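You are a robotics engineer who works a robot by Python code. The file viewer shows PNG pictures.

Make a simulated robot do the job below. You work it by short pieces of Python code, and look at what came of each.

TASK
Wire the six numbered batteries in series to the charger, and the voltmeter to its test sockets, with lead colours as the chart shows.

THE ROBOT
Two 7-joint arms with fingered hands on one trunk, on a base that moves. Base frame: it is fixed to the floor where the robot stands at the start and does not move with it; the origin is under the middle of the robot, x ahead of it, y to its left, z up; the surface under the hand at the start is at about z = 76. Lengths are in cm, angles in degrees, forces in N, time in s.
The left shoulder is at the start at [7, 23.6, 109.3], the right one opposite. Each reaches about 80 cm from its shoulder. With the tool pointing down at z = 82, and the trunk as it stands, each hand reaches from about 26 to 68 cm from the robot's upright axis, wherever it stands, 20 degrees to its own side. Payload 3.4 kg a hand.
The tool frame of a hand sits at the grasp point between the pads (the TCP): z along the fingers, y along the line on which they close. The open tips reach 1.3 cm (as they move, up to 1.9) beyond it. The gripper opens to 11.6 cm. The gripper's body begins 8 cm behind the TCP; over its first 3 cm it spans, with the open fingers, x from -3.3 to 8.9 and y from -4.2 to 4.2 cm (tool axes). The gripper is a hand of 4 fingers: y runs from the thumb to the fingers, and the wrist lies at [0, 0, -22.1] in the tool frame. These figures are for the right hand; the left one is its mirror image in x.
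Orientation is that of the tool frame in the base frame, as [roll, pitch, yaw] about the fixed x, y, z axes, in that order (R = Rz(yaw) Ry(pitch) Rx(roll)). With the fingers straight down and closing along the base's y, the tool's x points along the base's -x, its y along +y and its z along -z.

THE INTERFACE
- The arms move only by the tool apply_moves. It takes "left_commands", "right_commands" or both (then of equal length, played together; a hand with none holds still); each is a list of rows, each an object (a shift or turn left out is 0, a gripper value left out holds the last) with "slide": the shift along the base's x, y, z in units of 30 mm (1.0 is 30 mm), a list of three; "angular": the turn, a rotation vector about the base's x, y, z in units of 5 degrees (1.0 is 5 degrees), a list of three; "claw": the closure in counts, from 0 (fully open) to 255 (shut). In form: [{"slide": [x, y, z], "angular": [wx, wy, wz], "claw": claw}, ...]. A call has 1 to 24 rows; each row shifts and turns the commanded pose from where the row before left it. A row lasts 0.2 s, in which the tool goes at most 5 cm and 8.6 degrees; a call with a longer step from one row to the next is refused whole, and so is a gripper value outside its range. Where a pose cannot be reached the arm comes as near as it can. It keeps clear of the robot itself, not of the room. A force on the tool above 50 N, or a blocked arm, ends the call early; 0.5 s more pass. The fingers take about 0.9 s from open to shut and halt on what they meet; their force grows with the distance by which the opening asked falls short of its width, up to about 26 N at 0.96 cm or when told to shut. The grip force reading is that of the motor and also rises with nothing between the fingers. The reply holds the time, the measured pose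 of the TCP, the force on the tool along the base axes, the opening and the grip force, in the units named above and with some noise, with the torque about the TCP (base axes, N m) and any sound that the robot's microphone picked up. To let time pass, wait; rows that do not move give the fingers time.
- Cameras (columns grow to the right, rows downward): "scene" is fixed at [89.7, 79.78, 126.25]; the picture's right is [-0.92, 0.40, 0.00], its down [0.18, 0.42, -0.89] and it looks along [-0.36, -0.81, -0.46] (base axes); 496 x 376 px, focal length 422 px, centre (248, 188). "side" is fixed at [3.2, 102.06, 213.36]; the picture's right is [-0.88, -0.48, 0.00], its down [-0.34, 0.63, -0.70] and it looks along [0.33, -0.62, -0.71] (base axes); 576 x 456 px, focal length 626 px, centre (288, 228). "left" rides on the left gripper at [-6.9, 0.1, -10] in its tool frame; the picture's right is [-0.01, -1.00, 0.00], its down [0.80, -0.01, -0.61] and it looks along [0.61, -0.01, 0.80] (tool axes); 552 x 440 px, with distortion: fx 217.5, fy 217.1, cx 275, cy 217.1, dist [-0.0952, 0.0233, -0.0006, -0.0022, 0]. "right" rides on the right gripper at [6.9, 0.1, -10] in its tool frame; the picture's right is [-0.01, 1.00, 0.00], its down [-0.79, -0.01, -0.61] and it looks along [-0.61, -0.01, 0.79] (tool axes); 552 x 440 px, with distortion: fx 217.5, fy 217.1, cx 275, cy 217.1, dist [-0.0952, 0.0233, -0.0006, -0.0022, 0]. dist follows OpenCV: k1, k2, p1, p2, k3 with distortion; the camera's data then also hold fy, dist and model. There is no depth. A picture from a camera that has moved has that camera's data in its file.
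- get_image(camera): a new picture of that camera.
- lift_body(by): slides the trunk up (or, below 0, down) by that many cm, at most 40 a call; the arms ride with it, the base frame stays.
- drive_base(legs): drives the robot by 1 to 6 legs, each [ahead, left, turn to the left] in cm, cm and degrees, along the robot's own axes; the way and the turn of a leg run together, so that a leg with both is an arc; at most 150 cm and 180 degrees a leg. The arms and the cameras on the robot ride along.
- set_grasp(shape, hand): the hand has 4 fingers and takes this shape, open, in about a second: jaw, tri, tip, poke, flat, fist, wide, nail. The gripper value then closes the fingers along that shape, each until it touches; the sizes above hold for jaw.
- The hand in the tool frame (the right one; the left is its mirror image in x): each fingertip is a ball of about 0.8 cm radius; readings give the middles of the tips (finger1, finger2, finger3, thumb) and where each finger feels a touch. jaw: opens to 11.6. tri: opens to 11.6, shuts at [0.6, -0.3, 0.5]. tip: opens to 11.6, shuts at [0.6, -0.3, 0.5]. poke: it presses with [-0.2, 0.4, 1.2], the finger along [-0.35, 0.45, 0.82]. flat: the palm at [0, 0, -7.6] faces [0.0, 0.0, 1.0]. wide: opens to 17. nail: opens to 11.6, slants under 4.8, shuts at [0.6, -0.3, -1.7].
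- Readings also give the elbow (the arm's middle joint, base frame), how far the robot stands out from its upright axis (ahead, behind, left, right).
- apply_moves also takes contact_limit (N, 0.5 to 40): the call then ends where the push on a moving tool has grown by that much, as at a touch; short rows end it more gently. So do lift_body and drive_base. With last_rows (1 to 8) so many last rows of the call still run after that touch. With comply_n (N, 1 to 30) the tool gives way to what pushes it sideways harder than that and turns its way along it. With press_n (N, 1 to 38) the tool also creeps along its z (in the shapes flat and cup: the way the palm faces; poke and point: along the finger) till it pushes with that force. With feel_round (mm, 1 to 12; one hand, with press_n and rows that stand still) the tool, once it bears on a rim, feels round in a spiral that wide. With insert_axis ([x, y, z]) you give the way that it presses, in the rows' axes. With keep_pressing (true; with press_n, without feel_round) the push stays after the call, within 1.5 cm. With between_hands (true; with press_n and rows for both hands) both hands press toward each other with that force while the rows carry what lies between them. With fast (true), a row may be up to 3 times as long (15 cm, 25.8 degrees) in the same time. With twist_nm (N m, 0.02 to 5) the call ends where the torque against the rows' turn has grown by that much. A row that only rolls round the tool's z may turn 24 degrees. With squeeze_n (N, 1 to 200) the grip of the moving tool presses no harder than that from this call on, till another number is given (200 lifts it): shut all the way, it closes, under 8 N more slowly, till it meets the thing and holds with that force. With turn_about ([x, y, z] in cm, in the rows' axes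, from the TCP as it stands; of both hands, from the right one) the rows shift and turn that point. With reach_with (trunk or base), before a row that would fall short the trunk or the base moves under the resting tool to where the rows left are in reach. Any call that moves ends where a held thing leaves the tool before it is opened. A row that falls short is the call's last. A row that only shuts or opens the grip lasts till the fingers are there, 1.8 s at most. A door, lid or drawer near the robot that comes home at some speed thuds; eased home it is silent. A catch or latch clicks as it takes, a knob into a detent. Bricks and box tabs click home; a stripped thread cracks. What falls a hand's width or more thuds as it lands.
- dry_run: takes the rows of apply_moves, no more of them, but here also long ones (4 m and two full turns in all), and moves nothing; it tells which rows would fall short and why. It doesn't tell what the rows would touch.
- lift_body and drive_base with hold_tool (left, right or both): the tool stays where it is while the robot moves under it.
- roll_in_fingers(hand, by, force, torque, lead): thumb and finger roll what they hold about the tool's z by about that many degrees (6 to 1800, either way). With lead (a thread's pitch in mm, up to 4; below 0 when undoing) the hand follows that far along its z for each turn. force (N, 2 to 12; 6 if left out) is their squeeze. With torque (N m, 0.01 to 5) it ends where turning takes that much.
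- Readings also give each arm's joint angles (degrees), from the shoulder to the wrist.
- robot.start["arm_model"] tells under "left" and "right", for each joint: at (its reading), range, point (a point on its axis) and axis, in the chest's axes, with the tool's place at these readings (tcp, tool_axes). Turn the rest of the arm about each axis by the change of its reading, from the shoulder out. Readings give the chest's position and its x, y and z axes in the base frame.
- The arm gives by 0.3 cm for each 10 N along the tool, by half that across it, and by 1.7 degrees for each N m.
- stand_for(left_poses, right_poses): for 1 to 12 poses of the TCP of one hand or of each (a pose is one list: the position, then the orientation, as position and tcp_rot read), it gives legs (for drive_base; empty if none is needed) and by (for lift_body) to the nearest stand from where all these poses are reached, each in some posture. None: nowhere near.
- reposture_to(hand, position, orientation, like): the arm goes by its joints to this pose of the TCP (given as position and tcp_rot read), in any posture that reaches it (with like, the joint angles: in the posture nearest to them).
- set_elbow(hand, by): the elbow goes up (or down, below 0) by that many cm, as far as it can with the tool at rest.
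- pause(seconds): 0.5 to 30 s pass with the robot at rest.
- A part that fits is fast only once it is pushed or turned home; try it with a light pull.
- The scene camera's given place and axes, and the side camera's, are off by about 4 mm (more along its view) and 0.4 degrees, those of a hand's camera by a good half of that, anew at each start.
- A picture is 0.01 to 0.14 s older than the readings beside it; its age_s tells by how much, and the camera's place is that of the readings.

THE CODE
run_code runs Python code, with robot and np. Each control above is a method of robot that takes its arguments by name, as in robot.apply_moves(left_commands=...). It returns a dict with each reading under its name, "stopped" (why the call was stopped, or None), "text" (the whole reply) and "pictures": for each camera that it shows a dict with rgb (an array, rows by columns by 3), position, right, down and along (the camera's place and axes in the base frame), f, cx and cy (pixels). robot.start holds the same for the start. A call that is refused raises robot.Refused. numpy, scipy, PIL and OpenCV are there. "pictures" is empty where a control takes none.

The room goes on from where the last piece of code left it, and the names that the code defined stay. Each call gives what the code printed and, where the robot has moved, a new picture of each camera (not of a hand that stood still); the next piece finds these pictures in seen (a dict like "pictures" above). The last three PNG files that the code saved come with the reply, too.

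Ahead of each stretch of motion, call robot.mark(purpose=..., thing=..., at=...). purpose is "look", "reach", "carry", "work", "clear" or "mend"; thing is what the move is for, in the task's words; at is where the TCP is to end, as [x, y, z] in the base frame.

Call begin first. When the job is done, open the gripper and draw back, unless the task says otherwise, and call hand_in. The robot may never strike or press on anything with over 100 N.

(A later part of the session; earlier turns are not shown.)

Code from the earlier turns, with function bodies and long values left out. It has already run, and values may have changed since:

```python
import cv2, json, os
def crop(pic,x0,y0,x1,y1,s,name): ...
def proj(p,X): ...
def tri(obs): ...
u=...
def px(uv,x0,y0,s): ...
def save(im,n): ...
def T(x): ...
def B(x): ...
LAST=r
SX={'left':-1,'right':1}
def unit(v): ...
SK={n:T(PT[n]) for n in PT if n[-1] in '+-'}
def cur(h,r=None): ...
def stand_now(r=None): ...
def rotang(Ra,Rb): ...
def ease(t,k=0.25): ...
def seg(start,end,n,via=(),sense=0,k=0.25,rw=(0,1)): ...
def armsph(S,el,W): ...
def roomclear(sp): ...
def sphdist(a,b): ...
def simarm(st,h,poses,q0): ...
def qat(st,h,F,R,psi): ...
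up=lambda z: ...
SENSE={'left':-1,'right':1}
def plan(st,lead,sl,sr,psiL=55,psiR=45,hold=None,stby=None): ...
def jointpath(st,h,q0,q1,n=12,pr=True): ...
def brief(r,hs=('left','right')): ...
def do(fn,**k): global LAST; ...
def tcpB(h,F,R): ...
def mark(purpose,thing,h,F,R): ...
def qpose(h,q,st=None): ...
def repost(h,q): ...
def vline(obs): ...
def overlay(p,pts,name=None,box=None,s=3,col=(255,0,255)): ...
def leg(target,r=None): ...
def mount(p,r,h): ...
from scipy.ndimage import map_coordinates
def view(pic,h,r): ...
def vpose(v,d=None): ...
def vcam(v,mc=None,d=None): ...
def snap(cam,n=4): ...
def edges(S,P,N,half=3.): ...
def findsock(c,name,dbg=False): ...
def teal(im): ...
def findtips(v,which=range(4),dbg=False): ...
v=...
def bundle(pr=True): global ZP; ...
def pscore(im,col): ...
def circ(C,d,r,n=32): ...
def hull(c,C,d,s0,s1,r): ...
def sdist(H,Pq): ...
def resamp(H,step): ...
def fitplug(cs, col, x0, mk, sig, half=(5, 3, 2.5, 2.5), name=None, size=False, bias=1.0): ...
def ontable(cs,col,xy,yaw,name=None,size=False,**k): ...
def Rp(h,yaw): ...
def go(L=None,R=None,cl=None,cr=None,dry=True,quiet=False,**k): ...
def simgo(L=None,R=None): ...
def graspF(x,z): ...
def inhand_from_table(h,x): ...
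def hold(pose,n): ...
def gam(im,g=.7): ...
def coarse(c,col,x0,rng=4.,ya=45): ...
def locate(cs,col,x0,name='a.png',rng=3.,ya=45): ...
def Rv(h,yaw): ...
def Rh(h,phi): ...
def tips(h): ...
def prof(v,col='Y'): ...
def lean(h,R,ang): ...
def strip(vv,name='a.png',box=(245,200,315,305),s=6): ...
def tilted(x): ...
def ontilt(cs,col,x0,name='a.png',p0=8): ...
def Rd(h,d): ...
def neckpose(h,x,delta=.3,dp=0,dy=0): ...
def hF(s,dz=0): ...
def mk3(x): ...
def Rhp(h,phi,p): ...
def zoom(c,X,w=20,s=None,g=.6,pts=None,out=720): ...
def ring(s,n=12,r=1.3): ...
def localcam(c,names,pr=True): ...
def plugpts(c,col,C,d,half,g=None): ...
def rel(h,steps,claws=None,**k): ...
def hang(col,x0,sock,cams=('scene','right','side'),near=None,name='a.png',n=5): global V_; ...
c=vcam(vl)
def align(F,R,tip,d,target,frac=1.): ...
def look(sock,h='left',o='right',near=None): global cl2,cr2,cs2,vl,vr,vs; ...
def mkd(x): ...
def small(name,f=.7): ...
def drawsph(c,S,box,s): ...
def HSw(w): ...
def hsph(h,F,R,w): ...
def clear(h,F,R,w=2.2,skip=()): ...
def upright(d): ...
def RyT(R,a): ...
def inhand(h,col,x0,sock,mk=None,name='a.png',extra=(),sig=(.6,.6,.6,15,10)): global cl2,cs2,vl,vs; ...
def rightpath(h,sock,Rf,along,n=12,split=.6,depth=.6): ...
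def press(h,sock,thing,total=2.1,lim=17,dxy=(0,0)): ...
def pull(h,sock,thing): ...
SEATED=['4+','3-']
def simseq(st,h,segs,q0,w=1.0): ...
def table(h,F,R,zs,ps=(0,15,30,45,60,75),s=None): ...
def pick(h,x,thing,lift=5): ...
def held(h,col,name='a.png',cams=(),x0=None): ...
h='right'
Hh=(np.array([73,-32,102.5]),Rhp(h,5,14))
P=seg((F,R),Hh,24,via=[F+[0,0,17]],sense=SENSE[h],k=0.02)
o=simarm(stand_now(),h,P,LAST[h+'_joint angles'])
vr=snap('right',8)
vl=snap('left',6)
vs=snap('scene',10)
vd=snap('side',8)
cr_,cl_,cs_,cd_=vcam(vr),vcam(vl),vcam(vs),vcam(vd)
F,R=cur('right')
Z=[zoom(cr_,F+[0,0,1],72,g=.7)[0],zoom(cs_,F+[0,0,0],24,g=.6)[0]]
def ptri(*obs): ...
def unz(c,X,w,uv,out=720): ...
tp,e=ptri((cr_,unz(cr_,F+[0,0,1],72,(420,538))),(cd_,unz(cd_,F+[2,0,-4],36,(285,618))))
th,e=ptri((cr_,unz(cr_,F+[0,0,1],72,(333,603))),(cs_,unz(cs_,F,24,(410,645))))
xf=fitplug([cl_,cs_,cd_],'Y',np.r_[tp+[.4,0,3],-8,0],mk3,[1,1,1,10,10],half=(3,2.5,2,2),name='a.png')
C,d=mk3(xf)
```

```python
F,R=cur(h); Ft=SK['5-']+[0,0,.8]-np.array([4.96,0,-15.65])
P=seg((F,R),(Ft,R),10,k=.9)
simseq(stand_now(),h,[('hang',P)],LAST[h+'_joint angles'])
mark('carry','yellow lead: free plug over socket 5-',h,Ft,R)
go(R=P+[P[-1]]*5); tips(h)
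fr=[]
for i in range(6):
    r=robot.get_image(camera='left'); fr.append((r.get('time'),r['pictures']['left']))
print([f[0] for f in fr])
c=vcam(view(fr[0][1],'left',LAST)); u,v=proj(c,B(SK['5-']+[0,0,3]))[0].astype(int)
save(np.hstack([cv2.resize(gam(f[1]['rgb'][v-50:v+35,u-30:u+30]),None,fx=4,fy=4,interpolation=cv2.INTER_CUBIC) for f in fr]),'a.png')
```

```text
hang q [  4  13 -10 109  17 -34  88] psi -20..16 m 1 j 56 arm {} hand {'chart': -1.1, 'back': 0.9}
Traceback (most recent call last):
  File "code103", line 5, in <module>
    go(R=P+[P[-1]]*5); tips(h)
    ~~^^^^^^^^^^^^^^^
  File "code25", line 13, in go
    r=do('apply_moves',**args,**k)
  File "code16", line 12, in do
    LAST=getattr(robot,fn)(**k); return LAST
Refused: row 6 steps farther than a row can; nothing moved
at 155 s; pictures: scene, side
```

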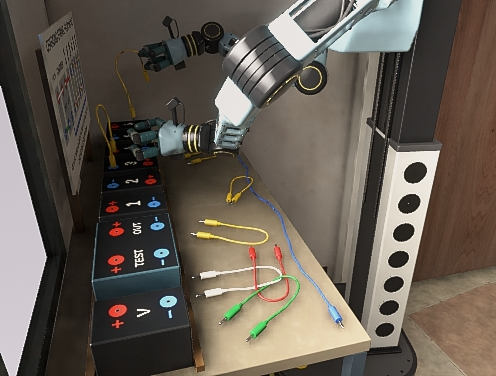

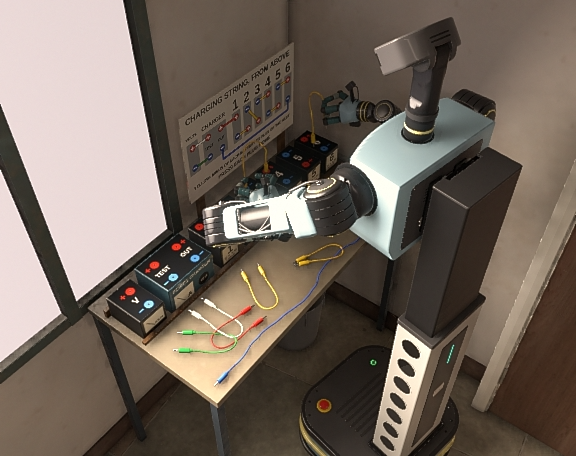

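```python
_ease=ease
def ease(t,k=.25): return _ease(t,min(k,.5))
def safe(h,P,w=1.,amin=1.3,hmin=.2,skip=(),pr=True):
    o=simarm(stand_now(),h,P,LAST[h+'_joint angles']); assert all(x is not None for x in o),'out of reach'
    ca={}; ch={}
    for x,p in zip(o,P):
        for k,v in roomclear(x['arm']).items(): ca[k]=min(ca.get(k,99),round(float(v),1))
        for k,v in clear(h,*p,w,skip).items(): ch[k]=min(ch.get(k,99),v)
    oh='left' if h=='right' else 'right'; y=simarm(stand_now(),oh,[cur(oh)],LAST[oh+'_joint angles'])[0]
    bt=min(sphdist(np.r_[x['arm'],x['hand']],np.r_[y['arm'],y['hand']]) for x in o)
    if pr: print('  sim q',np.round(o[-1]['q']).astype(int),'m %d j %d'%(min(x['m'] for x in o),max(x['jump'] for x in o)),'arm',{k:v for k,v in ca.items() if v<6},'hand',ch,'other %.1f'%bt)
    assert min(ca.values())>amin,'arm clearance'; assert min([v for k,v in ch.items()]+[9])>hmin,'hand clearance'; assert bt>1,'other arm'
    assert max(x['jump'] for x in o)<30,'joint jump'
def mv(h,P,claw=None,w=1.,skip=(),hmin=.2,**k):
    safe(h,P,w,skip=skip,hmin=hmin)
    return go(**{h[0].upper():P,'c'+h[0]:claw},**k)
F,R=cur(h); P=seg((F,R),(Ft,R),10,k=.5)
mark('carry','yellow lead: free plug over socket 5-',h,Ft,R)
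mv(h,P+[P[-1]]*5); tips(h)
def frames(cam,X,n=6,name='a.png',w=30,s=4):
    fr=[]
    for i in range(n):
        r=robot.get_image(camera=cam); fr.append((r.get('time'),r['pictures'][cam]))
    print([f[0] for f in fr])
    c=vcam(view(fr[0][1],cam,LAST) if cam in SX else dict(pic=fr[0][1],h=cam)); u,v=proj(c,B(X))[0].astype(int)
    save(np.hstack([cv2.resize(gam(f[1]['rgb'][max(v-50,0):v+35,u-w:u+w]),None,fx=s,fy=s,interpolation=cv2.INTER_CUBIC) for f in fr]),name)
frames('left',SK['5-']+[0,0,3])
```

```text
  sim q [  3 -17   9 109  26 -44  48] m 5 j 2 arm {} hand {} other 15.2
t 158.7 stopped: None stand [ 24.81   2.15 -10.34 127.24]
  right F [ 79.04 -25.7  101.63] z [ 0.97  0.08 -0.25] w 0.0 g 26.0 f [ 0.03 -0.22 -0.31] q [  2  -9   4 110  24 -41  58] el [ 31.6 -18.9 100.1]
   tips [[1.96, 0.73, -1.6], [-1.95, 0.4, -1.99], [-1.89, -0.4, -2.02], [1.87, -0.4, -1.71]] touch None
[None, None, None, None, None, None]
at 159 s; pictures: scene, right, side, a.png
```

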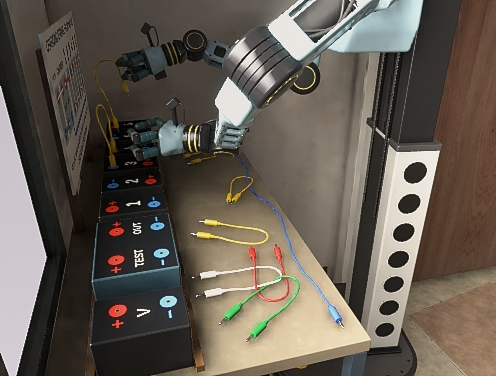

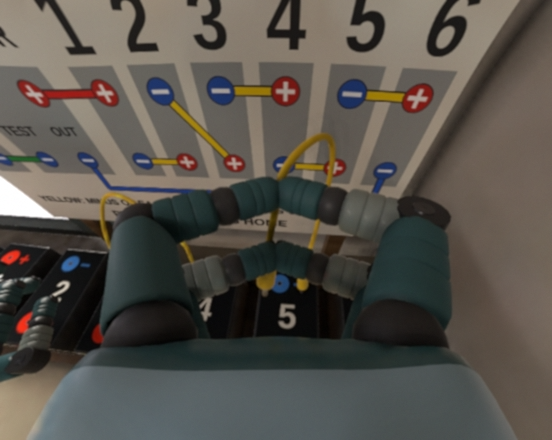

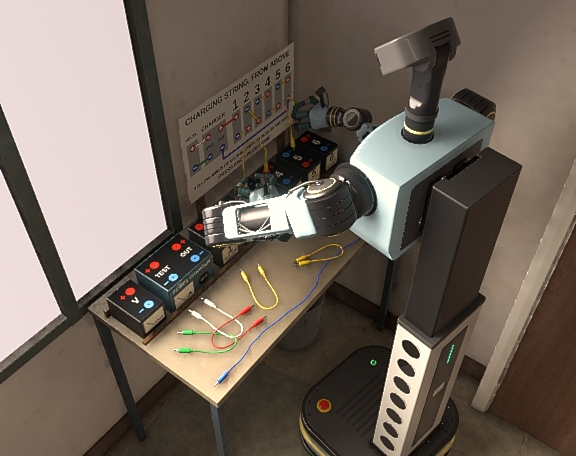

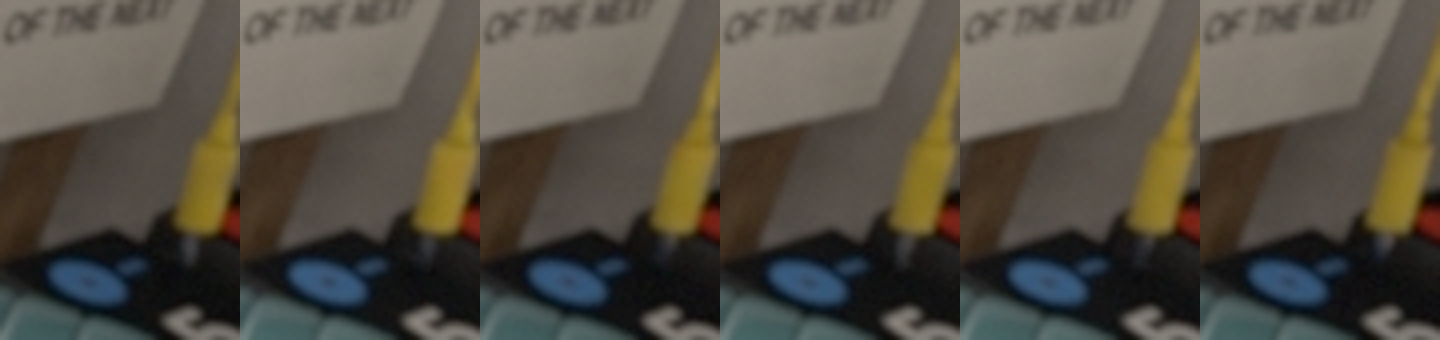

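```python
def snapall(n=6):
    global vr,vl,vs,vd,cr_,cl_,cs_,cd_
    vr=snap('right',n); vl=snap('left',n); vs=snap('scene',n+2); vd=snap('side',n)
    cr_,cl_,cs_,cd_=vcam(vr),vcam(vl),vcam(vs),vcam(vd)
snapall(); F,R=cur(h)
save(np.hstack([zoom(cr_,F+[0,0,1],90,g=.7)[0],zoom(cs_,F+[2,0,-5],45,g=.6)[0]]),'b.png')
save(np.hstack([zoom(cl_,F+[3,0,-10],90,g=.7)[0],zoom(cd_,F+[2,0,-5],36,g=.6)[0]]),'c.png')
tp,e=ptri((cr_,(302,294)),(cl_,(proj(cl_,B(SK['5-']+[0,0,3]))[0].astype(int)+[-30+47,-50+66]))); print(tp,e)
xf=fitplug([cl_,cr_,cd_],'Y',np.r_[tp+[.2,0,3],-5,5],mk3,[1,1,1,10,10],half=(3,2.5,2,2),name='a.png'); small('a.png')
C,d=mk3(xf); print(C+3*d,C+3*d-F,d)
```

```text
[ 82.49 -28.51  85.91] [[-0.0, -0.0], [0.0, 0.0]]
fit [ 82.69 -28.51  88.91  -5.     5.  ] bias 0.00 n [0, 0, 0] rms 0.00 
[ 82.43 -28.25  85.93] [  3.39  -2.56 -15.7 ] [-0.09  0.09 -0.99]
at 160 s; pictures: b.png, c.png, a.png
```

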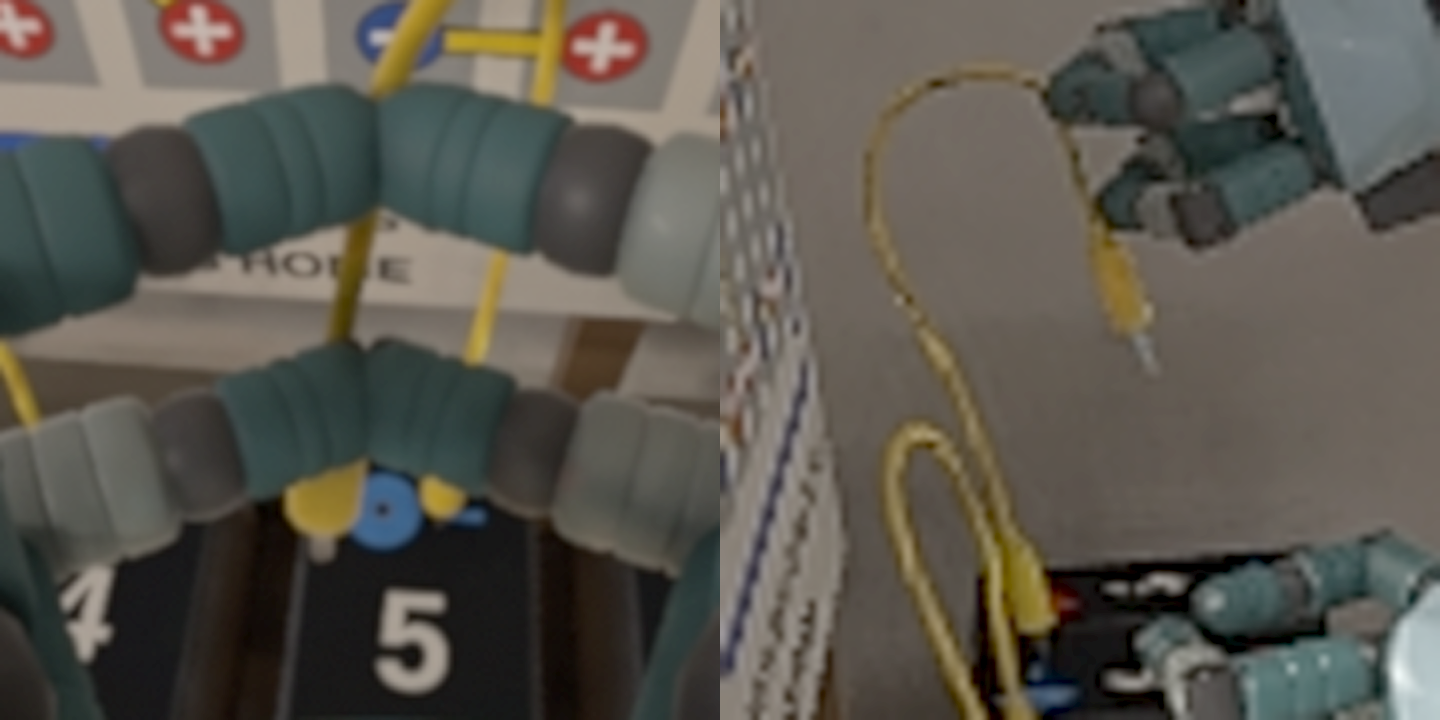

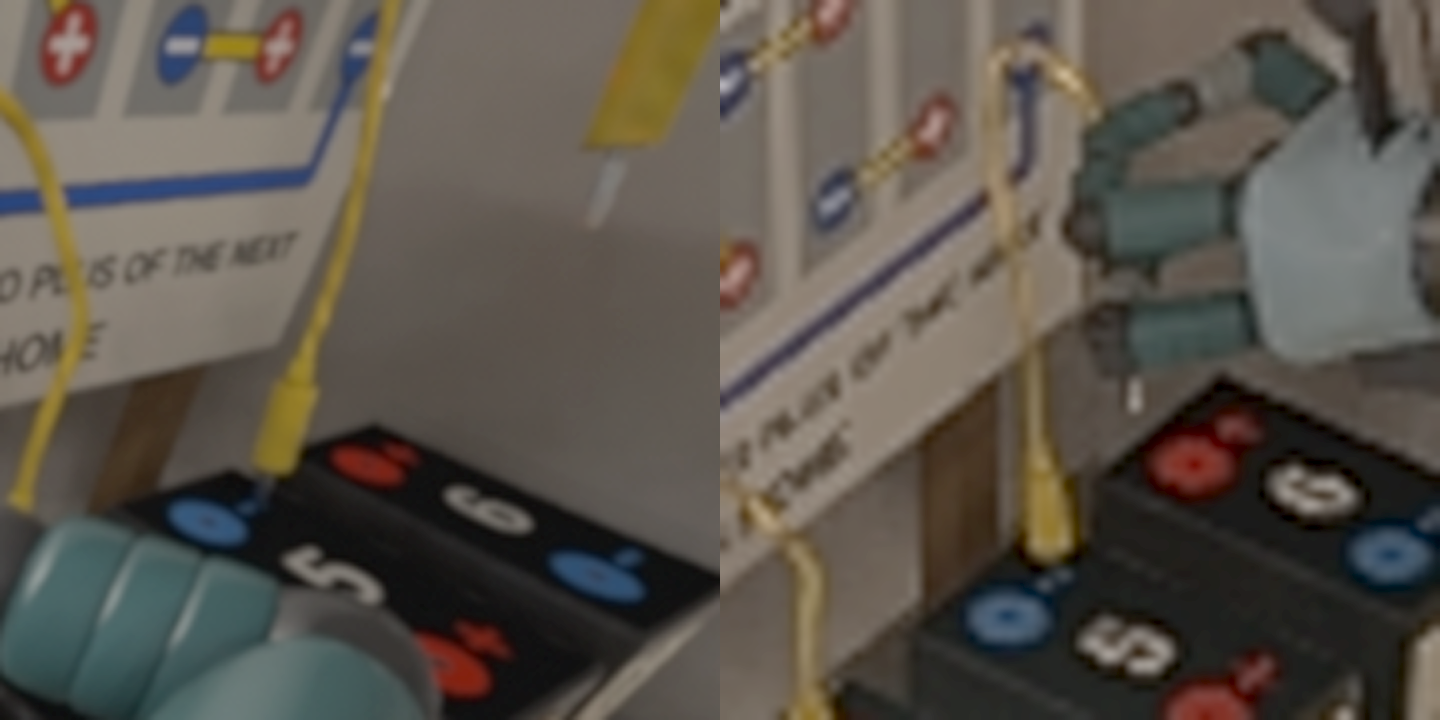

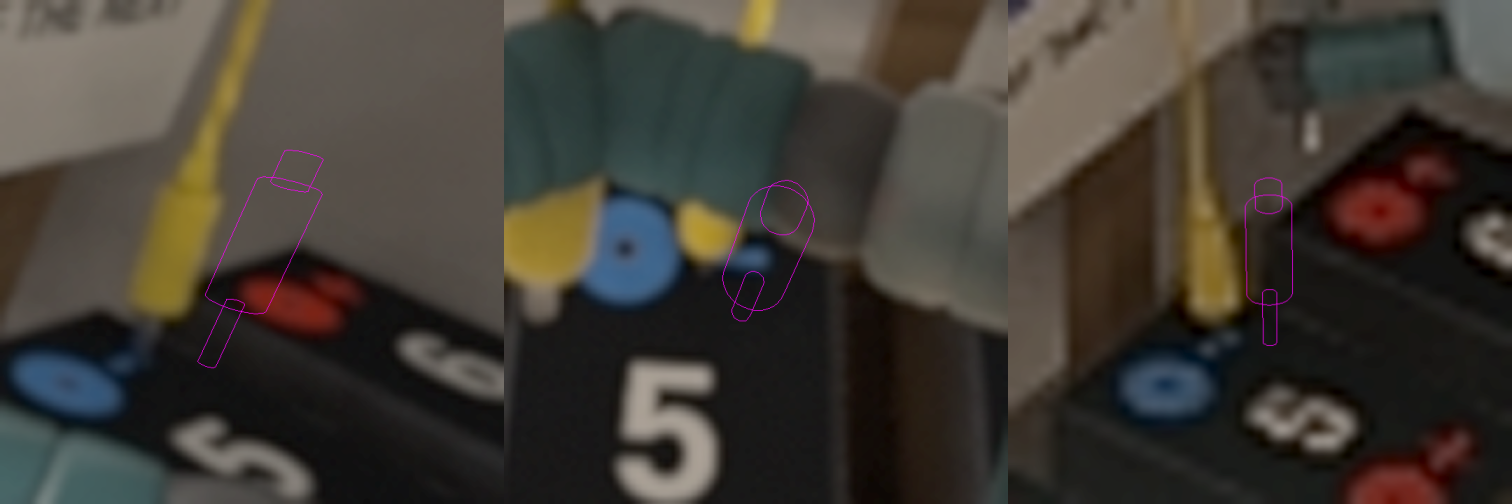

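```python
def coarse3(cs,col,C0,d,rng=(2.5,2.5,1.5),step=.25):
    g=[np.arange(-r,r+.01,step) for r in rng]; G=np.stack(np.meshgrid(*g,indexing='ij'),-1).reshape(-1,3)+C0; tot=np.zeros(len(G))
    for c in cs:
        S=pscore(c['rgb'],col).astype(np.float32); S=np.clip(S,0,np.percentile(S[S>5],70) if (S>5).sum()>10 else 50); S/=S.max()+1e-6
        e=unit(np.cross(d,T(c['position'])-C0))
        ins=[a*d+b*e for a in np.linspace(-1.1,1.1,5) for b in(-.4,0,.4)]; out=[a*d+b*e for a in np.linspace(-1.2,1.2,3) for b in(-1.1,1.1)]+[2.6*d+.4*e,2.6*d-.4*e,3.*d,-2.8*d+.7*e,-2.8*d-.7*e]
        def sm(o):
            uv=proj(c,B((G[:,None]+np.array(o)[None]).reshape(-1,3))); return map_coordinates(S,uv.T[::-1],order=1,mode='constant').reshape(len(G),-1).mean(1)
        tot+=sm(ins)-sm(out)
    i=np.argmax(tot); return G[i],tot[i]
def near4(sock): return sorted(SK,key=lambda s:np.linalg.norm(SK[s]-SK[sock]))[:4]
def cams(names,sock,n=5,pr=False):
    out=[]
    for c in names:
        v=snap(c,n); q=vcam(v); out.append(localcam(q,[s for s in near4(sock) if s not in SEATED],pr) if c in SX else q)
    return out
def meas(names,col,C0,sock,t0=(0,0),rng=(2.5,2.5,1.5),name='a.png',n=5,cs=None):
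    global CS
    CS=cs or cams(names,sock,n); d0=mk3([0,0,0,*t0])[1]; C,s=coarse3(CS,col,np.array(C0,float),d0,rng)
    x=fitplug(CS,col,np.r_[C,t0],mk3,[.5,.5,.5,8,8],half=(3,2.5,2,2),name=name)
    if name: small(name)
    C,d=mk3(x); print('score %.2f'%s,'tip rel',sock,C+3*d-SK[sock],'d',d); return x
xf=meas(('left','right','side'),'Y',SK['5-']+[-.5,-1.5,3.8],'5-',(-6,0))
```

```text
fit [ 84.03 -27.46  88.38 -10.55   3.33] bias -0.18 n [57, 10, 18] rms 0.14 
score 1.84 tip rel 5- [-0.73 -1.59  0.4 ] d [-0.18  0.06 -0.98]
at 160 s; pictures: a.png
```

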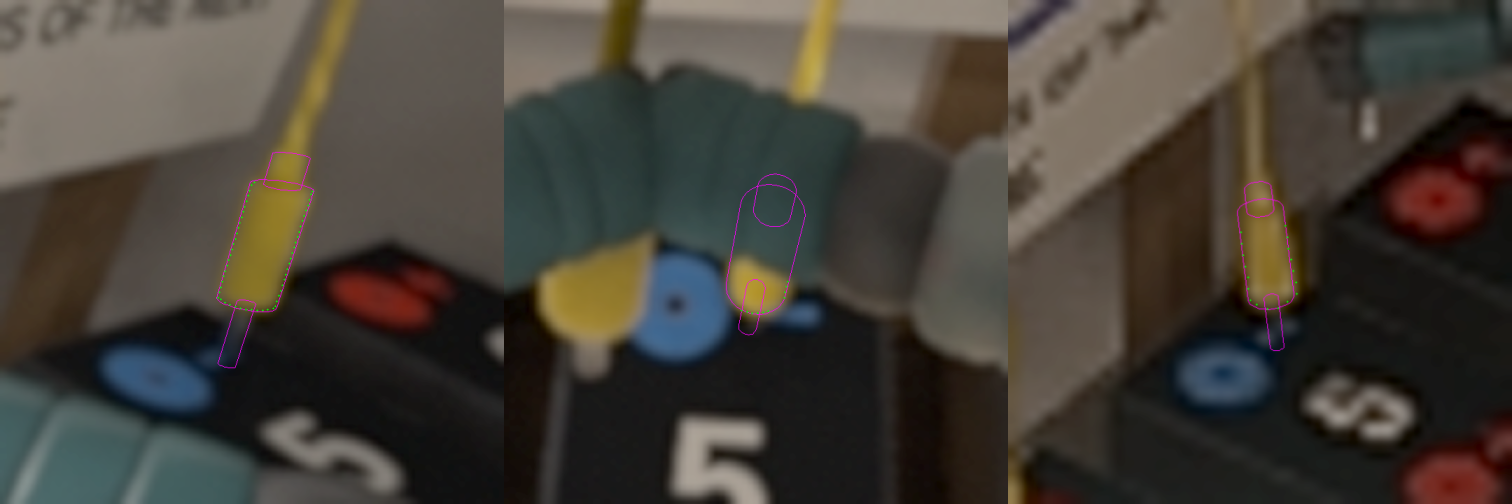

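```python
F,R=cur(h); Ft=F+[.85,1.7,-.6]
mark('carry','yellow lead: free plug into socket 5-',h,Ft,R)
P=seg((F,R),(Ft+[0,0,.55],R),6,k=.5)+seg((Ft+[0,0,.55],R),(Ft,R),4,k=.3)
mv(h,P); tips(h)
xf=meas(('left','right','side'),'Y',SK['5-']+[0,0,3],'5-',(-8,2))
```

```text
sim q [  3 -10   2 107  22 -39  58] m 12 j 1 arm {} hand {} other 13.6
t 162.7 stopped: None stand [ 24.82   2.16 -10.34 127.26]
  right F [ 80.1  -23.89 101.04] z [ 0.97  0.09 -0.24] w 0.0 g 26.6 f [-0.24 -0.44 -0.5 ] q [  3  -8   0 108  20 -38  62] el [ 31.6 -19.2 100.5]
   tips [[1.96, 0.73, -1.6], [-1.95, 0.4, -1.99], [-1.89, -0.4, -2.02], [1.87, -0.4, -1.71]] touch None
fit [ 84.81 -25.71  87.96  -8.2   -2.17] bias -0.18 n [56, 10, 13] rms 0.12 
score 1.92 tip rel 5- [ 0.17 -0.12 -0.05] d [-0.14 -0.04 -0.99]
at 163 s; pictures: scene, right, side, a.png
```

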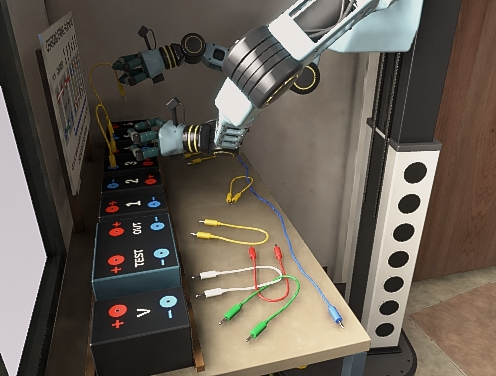

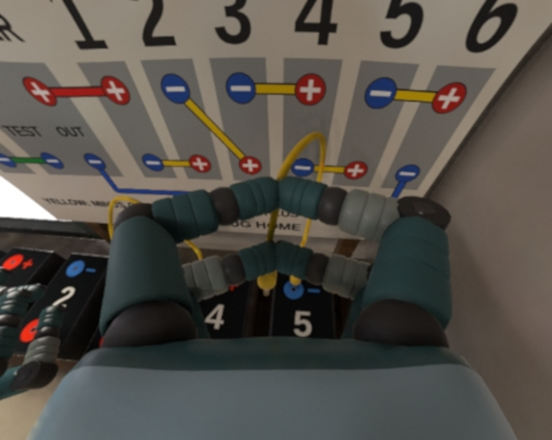

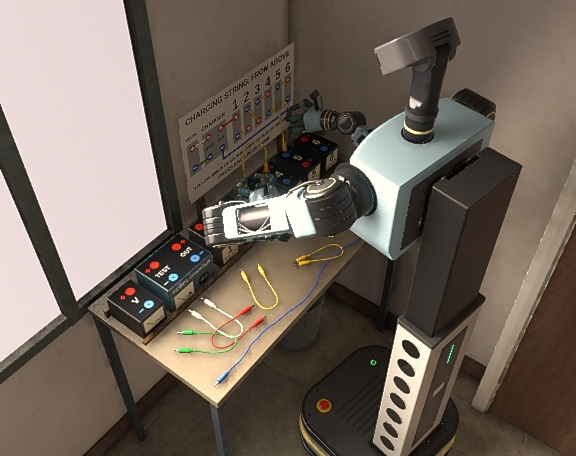

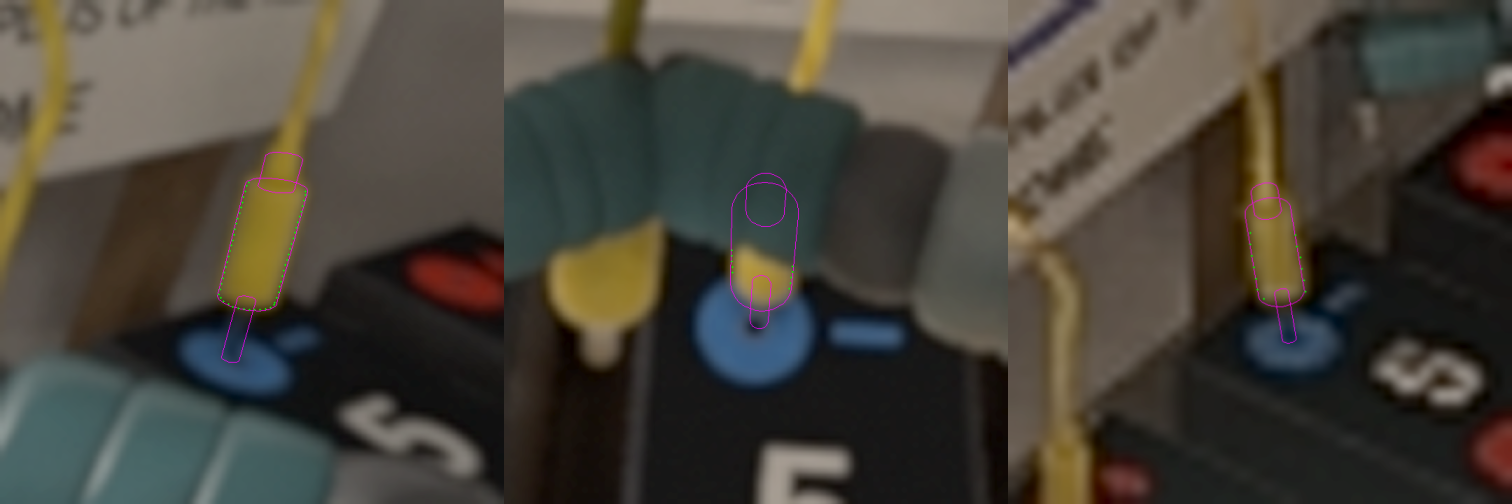

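```python
rel(h,[[-.1,.07,0],[-.12,.09,-.03],[-.12,.09,-.05],[-.08,.06,-.08],[0,0,-.2],[0,0,-.3]])
xf=meas(('left','right','side'),'Y',SK['5-']+[0.3,0,2.8],'5-',(-8,0),rng=(1.5,1.5,1))
```

```text
t 164.5 stopped: None stand [ 24.81   2.15 -10.34 127.26]
  right F [ 79.52 -23.68 100.37] z [ 0.97  0.08 -0.24] w 0.0 g 25.3 f [-0.51  0.03 -1.  ] q [  1  -8   0 108  20 -37  62] el [ 30.9 -19.1 100.2]
fit [ 85.07 -26.06  87.79  -7.43  -3.25] bias -0.17 n [55, 0, 13] rms 0.13 
score 1.49 tip rel 5- [ 0.47 -0.53 -0.22] d [-0.13 -0.06 -0.99]
at 164 s; pictures: scene, right, side, a.png
```

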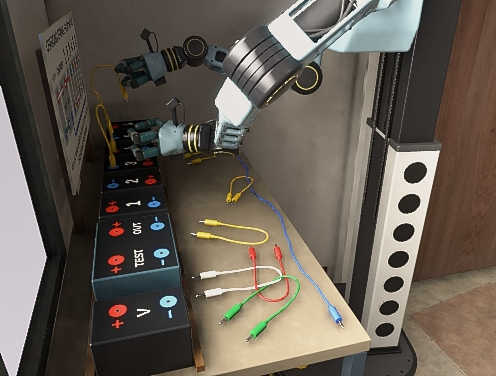

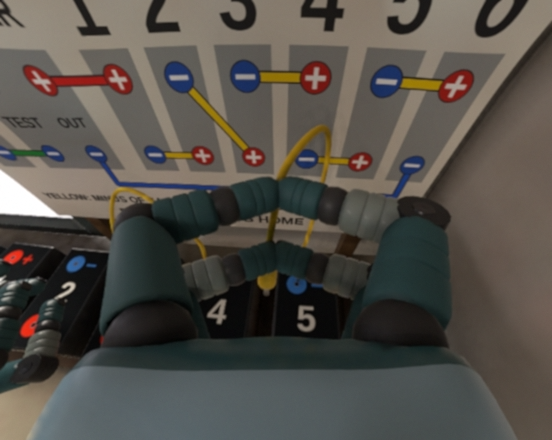

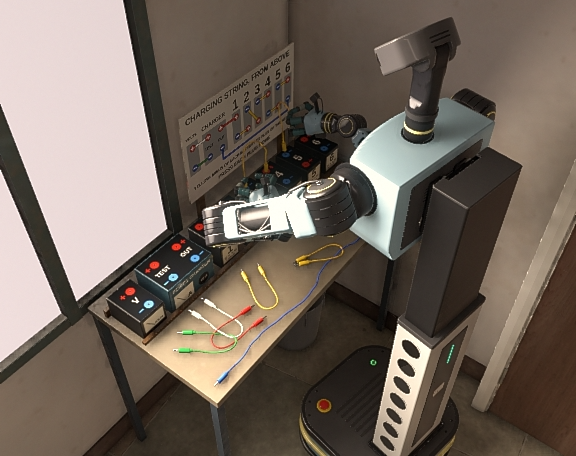

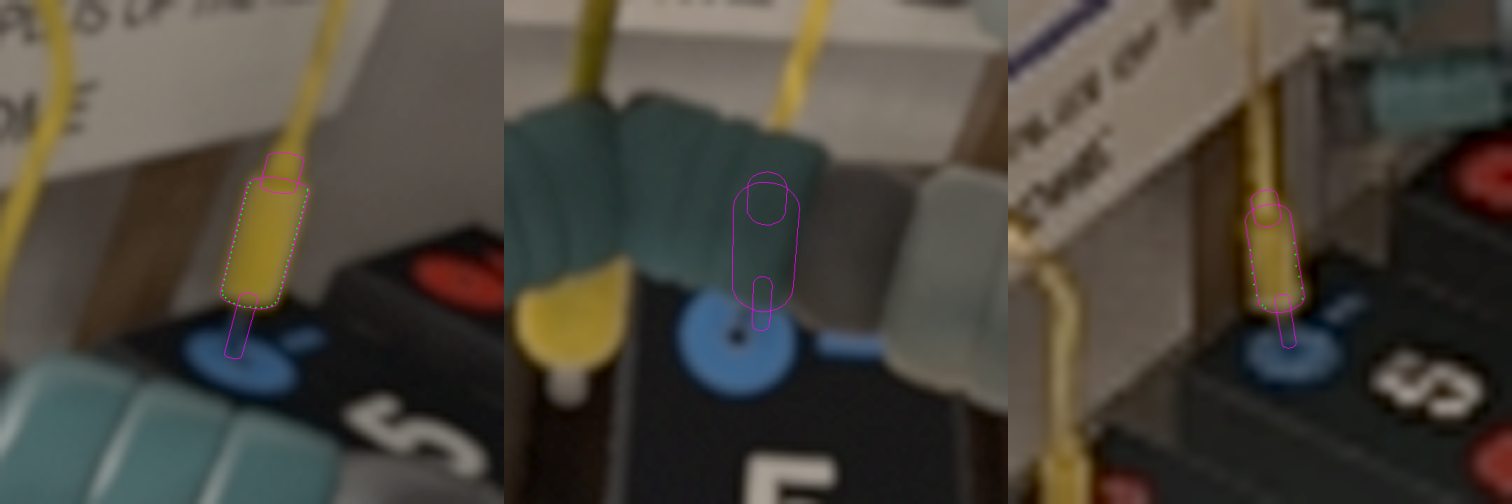

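```python
def stand(names,col,sock,x0,name='a.png',n=8,cs=None):
    global CS
    CS=cs or cams(names,sock,n); H=SK[sock]
    def mk(x): d=unit([x[2]/57.3,x[3]/57.3,-1]); return H+[x[0],x[1],x[4]]-3*d,d
    x=fitplug(CS,col,np.r_[x0[:4],0],mk,[.5,.5,8,8,.03],half=(3,2.5,2,2),name=name)
    if name: small(name)
    return x
xs=stand(('left','right','side','scene'),'Y','5-',[.3,-.3,-7,-3],name=None)
Z=[zoom(c,SK['5-']+[0,0,.6],w,g=.7,pts=[SK['5-'],SK['5-']+[xs[0],xs[1],0]])[0] for c,w in zip(CS[:2],(18,15))]
save(np.hstack(Z),'a.png')
```

```text
fit [ 0.35 -0.28 -7.08 -4.39 -0.02] bias -0.19 n [56, 0, 13, 23] rms 0.12
at 164 s; pictures: a.png
```

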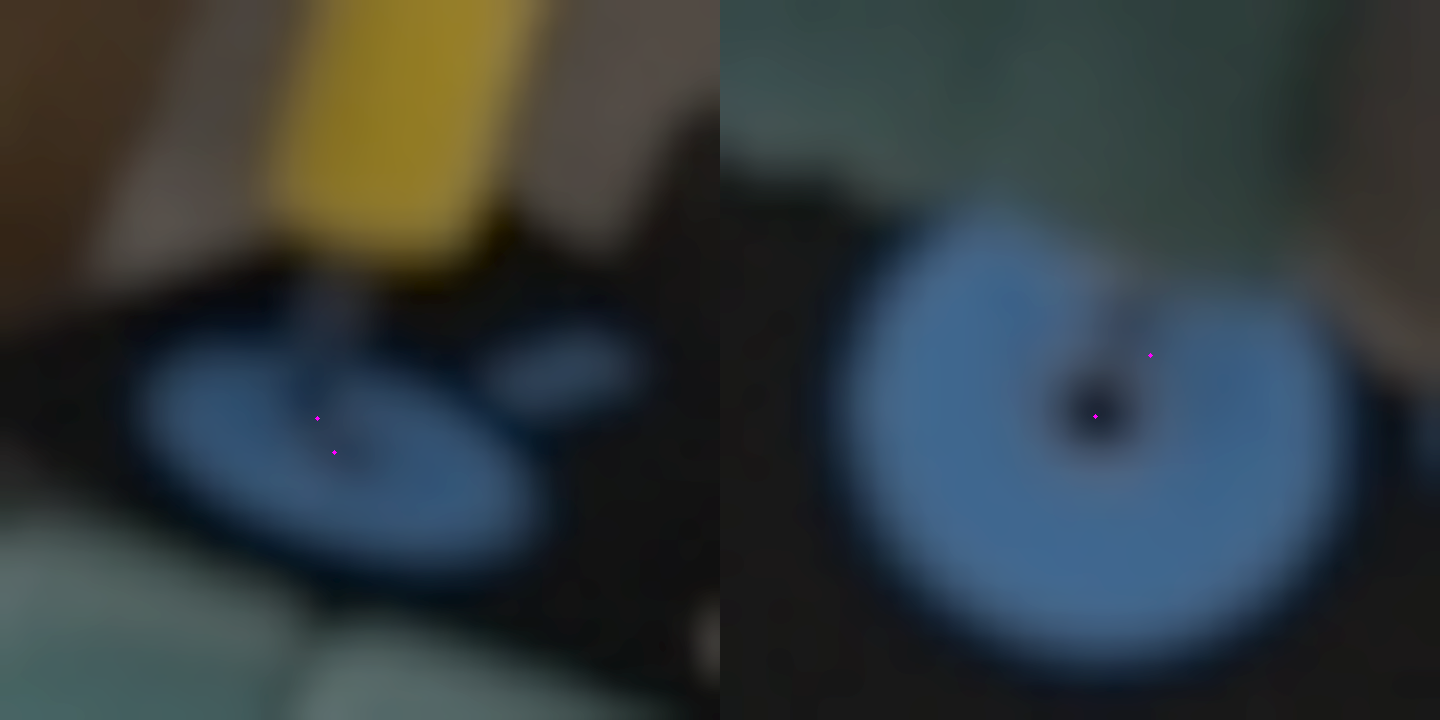

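```python
rel(h,[[-.05,0,.2],[-.1,.03,.2],[-.15,.05,.08],[-.15,.05,0],[-.15,.05,0],[0,0,0],[0,0,0]])
xs=stand(('left','right','side','scene'),'Y','5-',[.1,-.1,-7,-3],name='b.png')
xf=meas(None,'Y',SK['5-']+[0.3,0,2.8],'5-',(-6,0),rng=(1.5,1.5,1),name=None,cs=CS)
Z=[zoom(c,SK['5-']+[0,0,.6],w,g=.7,pts=[SK['5-'],SK['5-']+[xs[0],xs[1],0]])[0] for c,w in zip(CS[:2],(18,15))]
save(np.hstack(Z),'a.png')
```

```text
t 165.9 stopped: None stand [ 24.81   2.16 -10.34 127.26]
  right F [ 79.19 -23.52 100.89] z [ 0.97  0.08 -0.25] w 0.0 g 25.8 f [ 0.04  0.2  -0.62] q [  0  -9   0 110  20 -38  62] el [ 30.9 -18.7 100.2]
fit [ 0.28 -0.17 -6.04 -3.44 -0.03] bias -0.16 n [56, 0, 13, 23] rms 0.13 
fit [ 84.83 -25.76  87.91  -5.9   -3.26] bias -0.17 n [55, 0, 12, 23] rms 0.12 
score 2.14 tip rel 5- [ 0.31 -0.23 -0.1 ] d [-0.1  -0.06 -0.99]
at 166 s; pictures: scene, right, side, a.png
```

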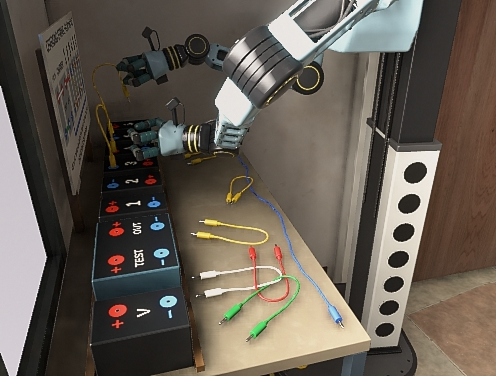

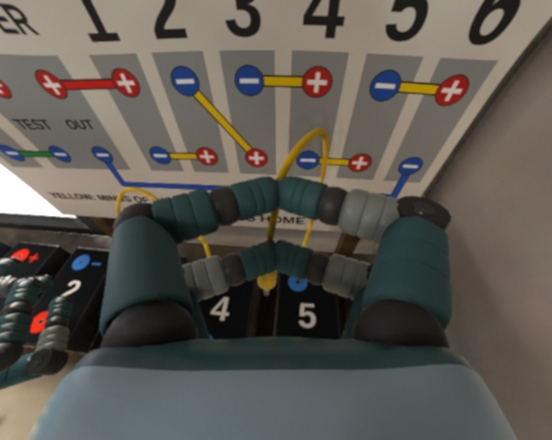

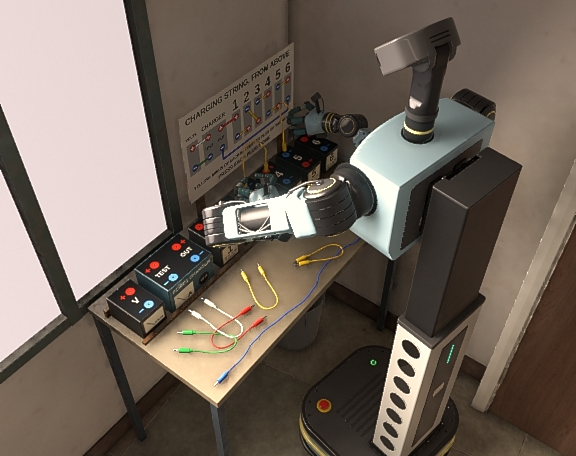

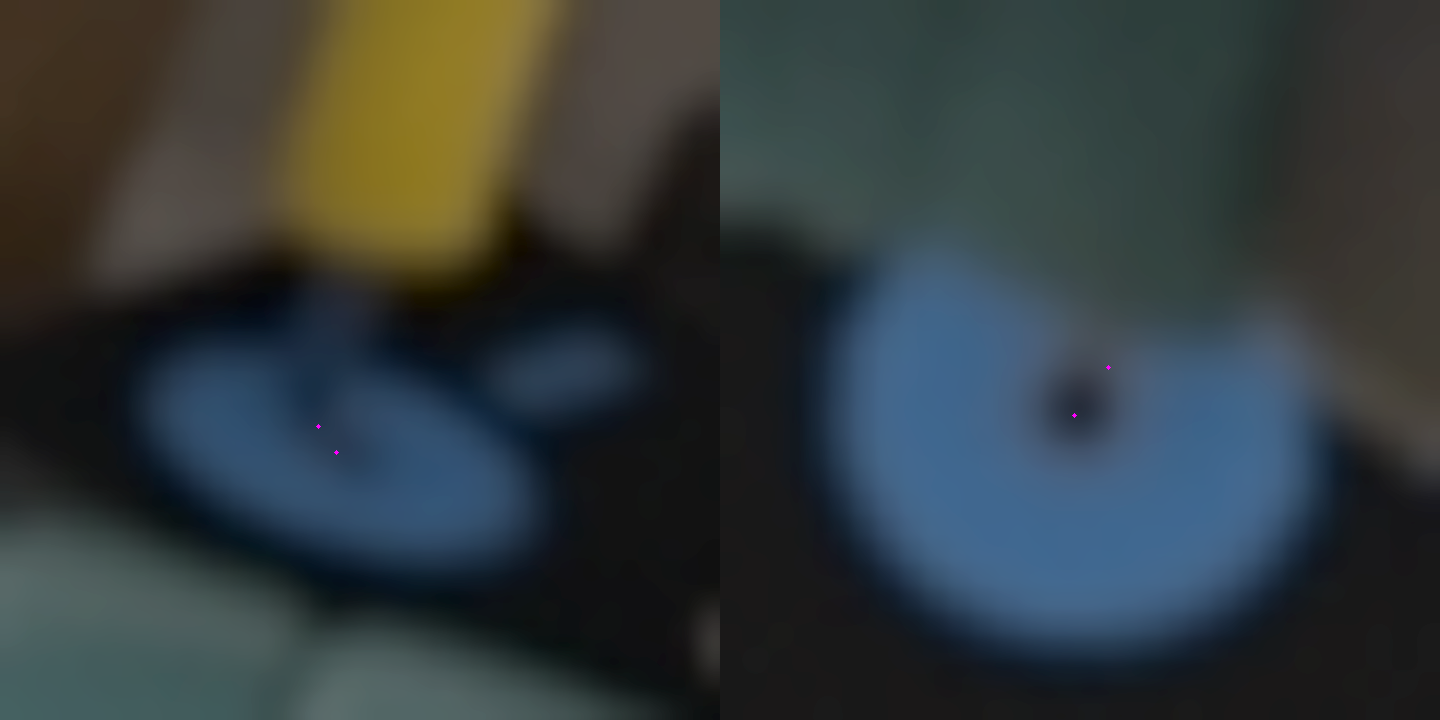

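```python
rel(h,[[-.15,.06,.05],[-.2,.08,.05],[-.2,.08,0],[-.1,.04,0],[0,0,0],[0,0,0]])
def chk(sock,col,names,x0,name='a.png'):
    xs=stand(names,col,sock,x0,name=None)
    xf=meas(None,col,SK[sock]+[xs[0],xs[1],2.8]-[xs[2]/19,xs[3]/19,0],sock,xs[2:4],rng=(.75,.75,.75),name=None,cs=CS)
    Z=[zoom(c,SK[sock]+[0,0,1.],w,g=.7,pts=[SK[sock],SK[sock]+[xs[0],xs[1],0]])[0] for c,w in zip(CS[:2],(20,20))]
    save(np.hstack(Z),name); return xs
xs=chk('5-','Y',('left','right','side','scene'),[.1,-.1,-5,-3])
```

```text
t 167.2 stopped: None stand [ 24.8    2.16 -10.34 127.26]
  right F [ 78.36 -23.09 100.94] z [ 0.97  0.08 -0.25] w 0.0 g 26.4 f [-0.21  0.08 -0.59] q [ -1  -9   0 111  19 -38  62] el [ 30.4 -18.5 100.2]
fit [ 0.44 -0.41 -1.07 -8.8  -0.02] bias -0.13 n [55, 0, 12, 22] rms 0.13 
fit [ 84.73 -25.73  87.88  -0.88  -9.36] bias -0.14 n [51, 0, 11, 20] rms 0.12 
score 2.09 tip rel 5- [ 0.47 -0.51 -0.11] d [-0.02 -0.16 -0.99]
at 167 s; pictures: scene, right, side, a.png
```

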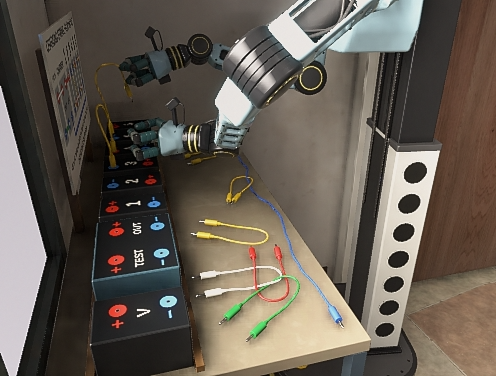

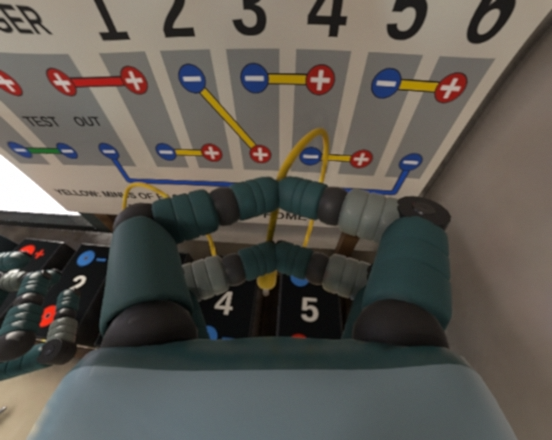

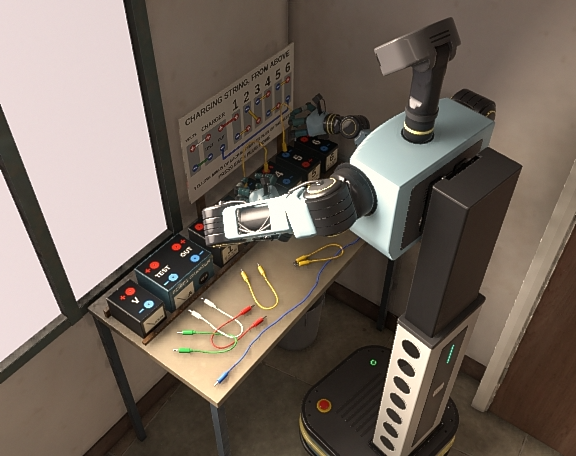

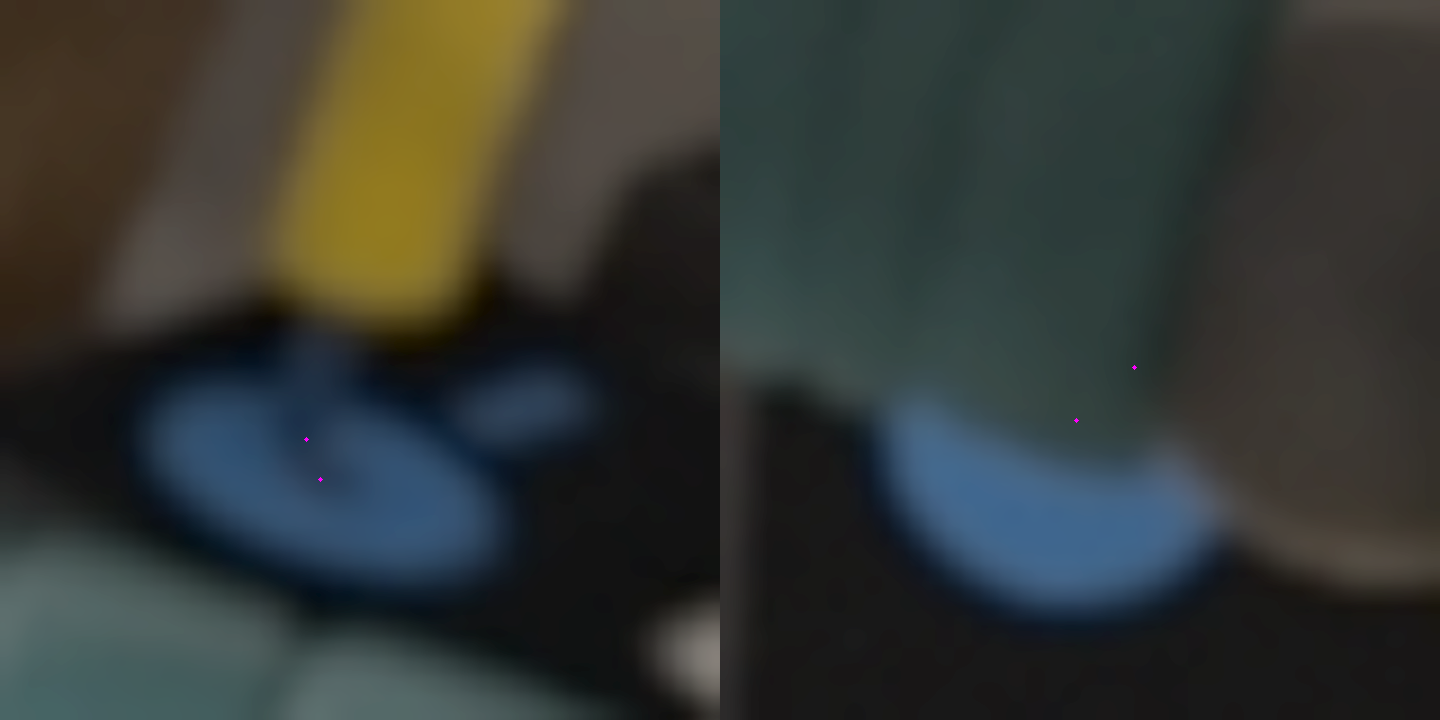

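```python
rel(h,[[-.2,.08,.03],[-.35,.14,.05],[-.35,.14,.05],[-.35,.14,.05],[-.15,.06,0],[0,0,0],[0,0,0]])
xs=chk('5-','Y',('left','scene','side'),[.2,-.1,3,-6]); tips(h)
```

```text
t 168.7 stopped: None stand [ 24.8    2.17 -10.34 127.24]
  right F [ 76.86 -22.51 101.17] z [ 0.97  0.08 -0.24] w 0.0 g 25.9 f [-0.33 -0.22 -0.19] q [ -4  -9  -2 115  18 -39  63] el [ 28.6 -18.2 100.3]
fit [ -0.42  -0.22   6.1  -16.4   -0.01] bias -0.03 n [51, 4, 10] rms 0.36 
fit [ 82.88 -24.02  88.13  -1.73  -1.84] bias -0.17 n [47, 21, 9] rms 0.40 
score 2.05 tip rel 5- [-1.42  1.58  0.09] d [-0.03 -0.03 -1.  ]
   tips [[1.96, 0.73, -1.6], [-1.95, 0.4, -1.99], [-1.89, -0.4, -2.02], [1.87, -0.4, -1.71]] touch None
at 170 s; pictures: scene, right, side, a.png
```

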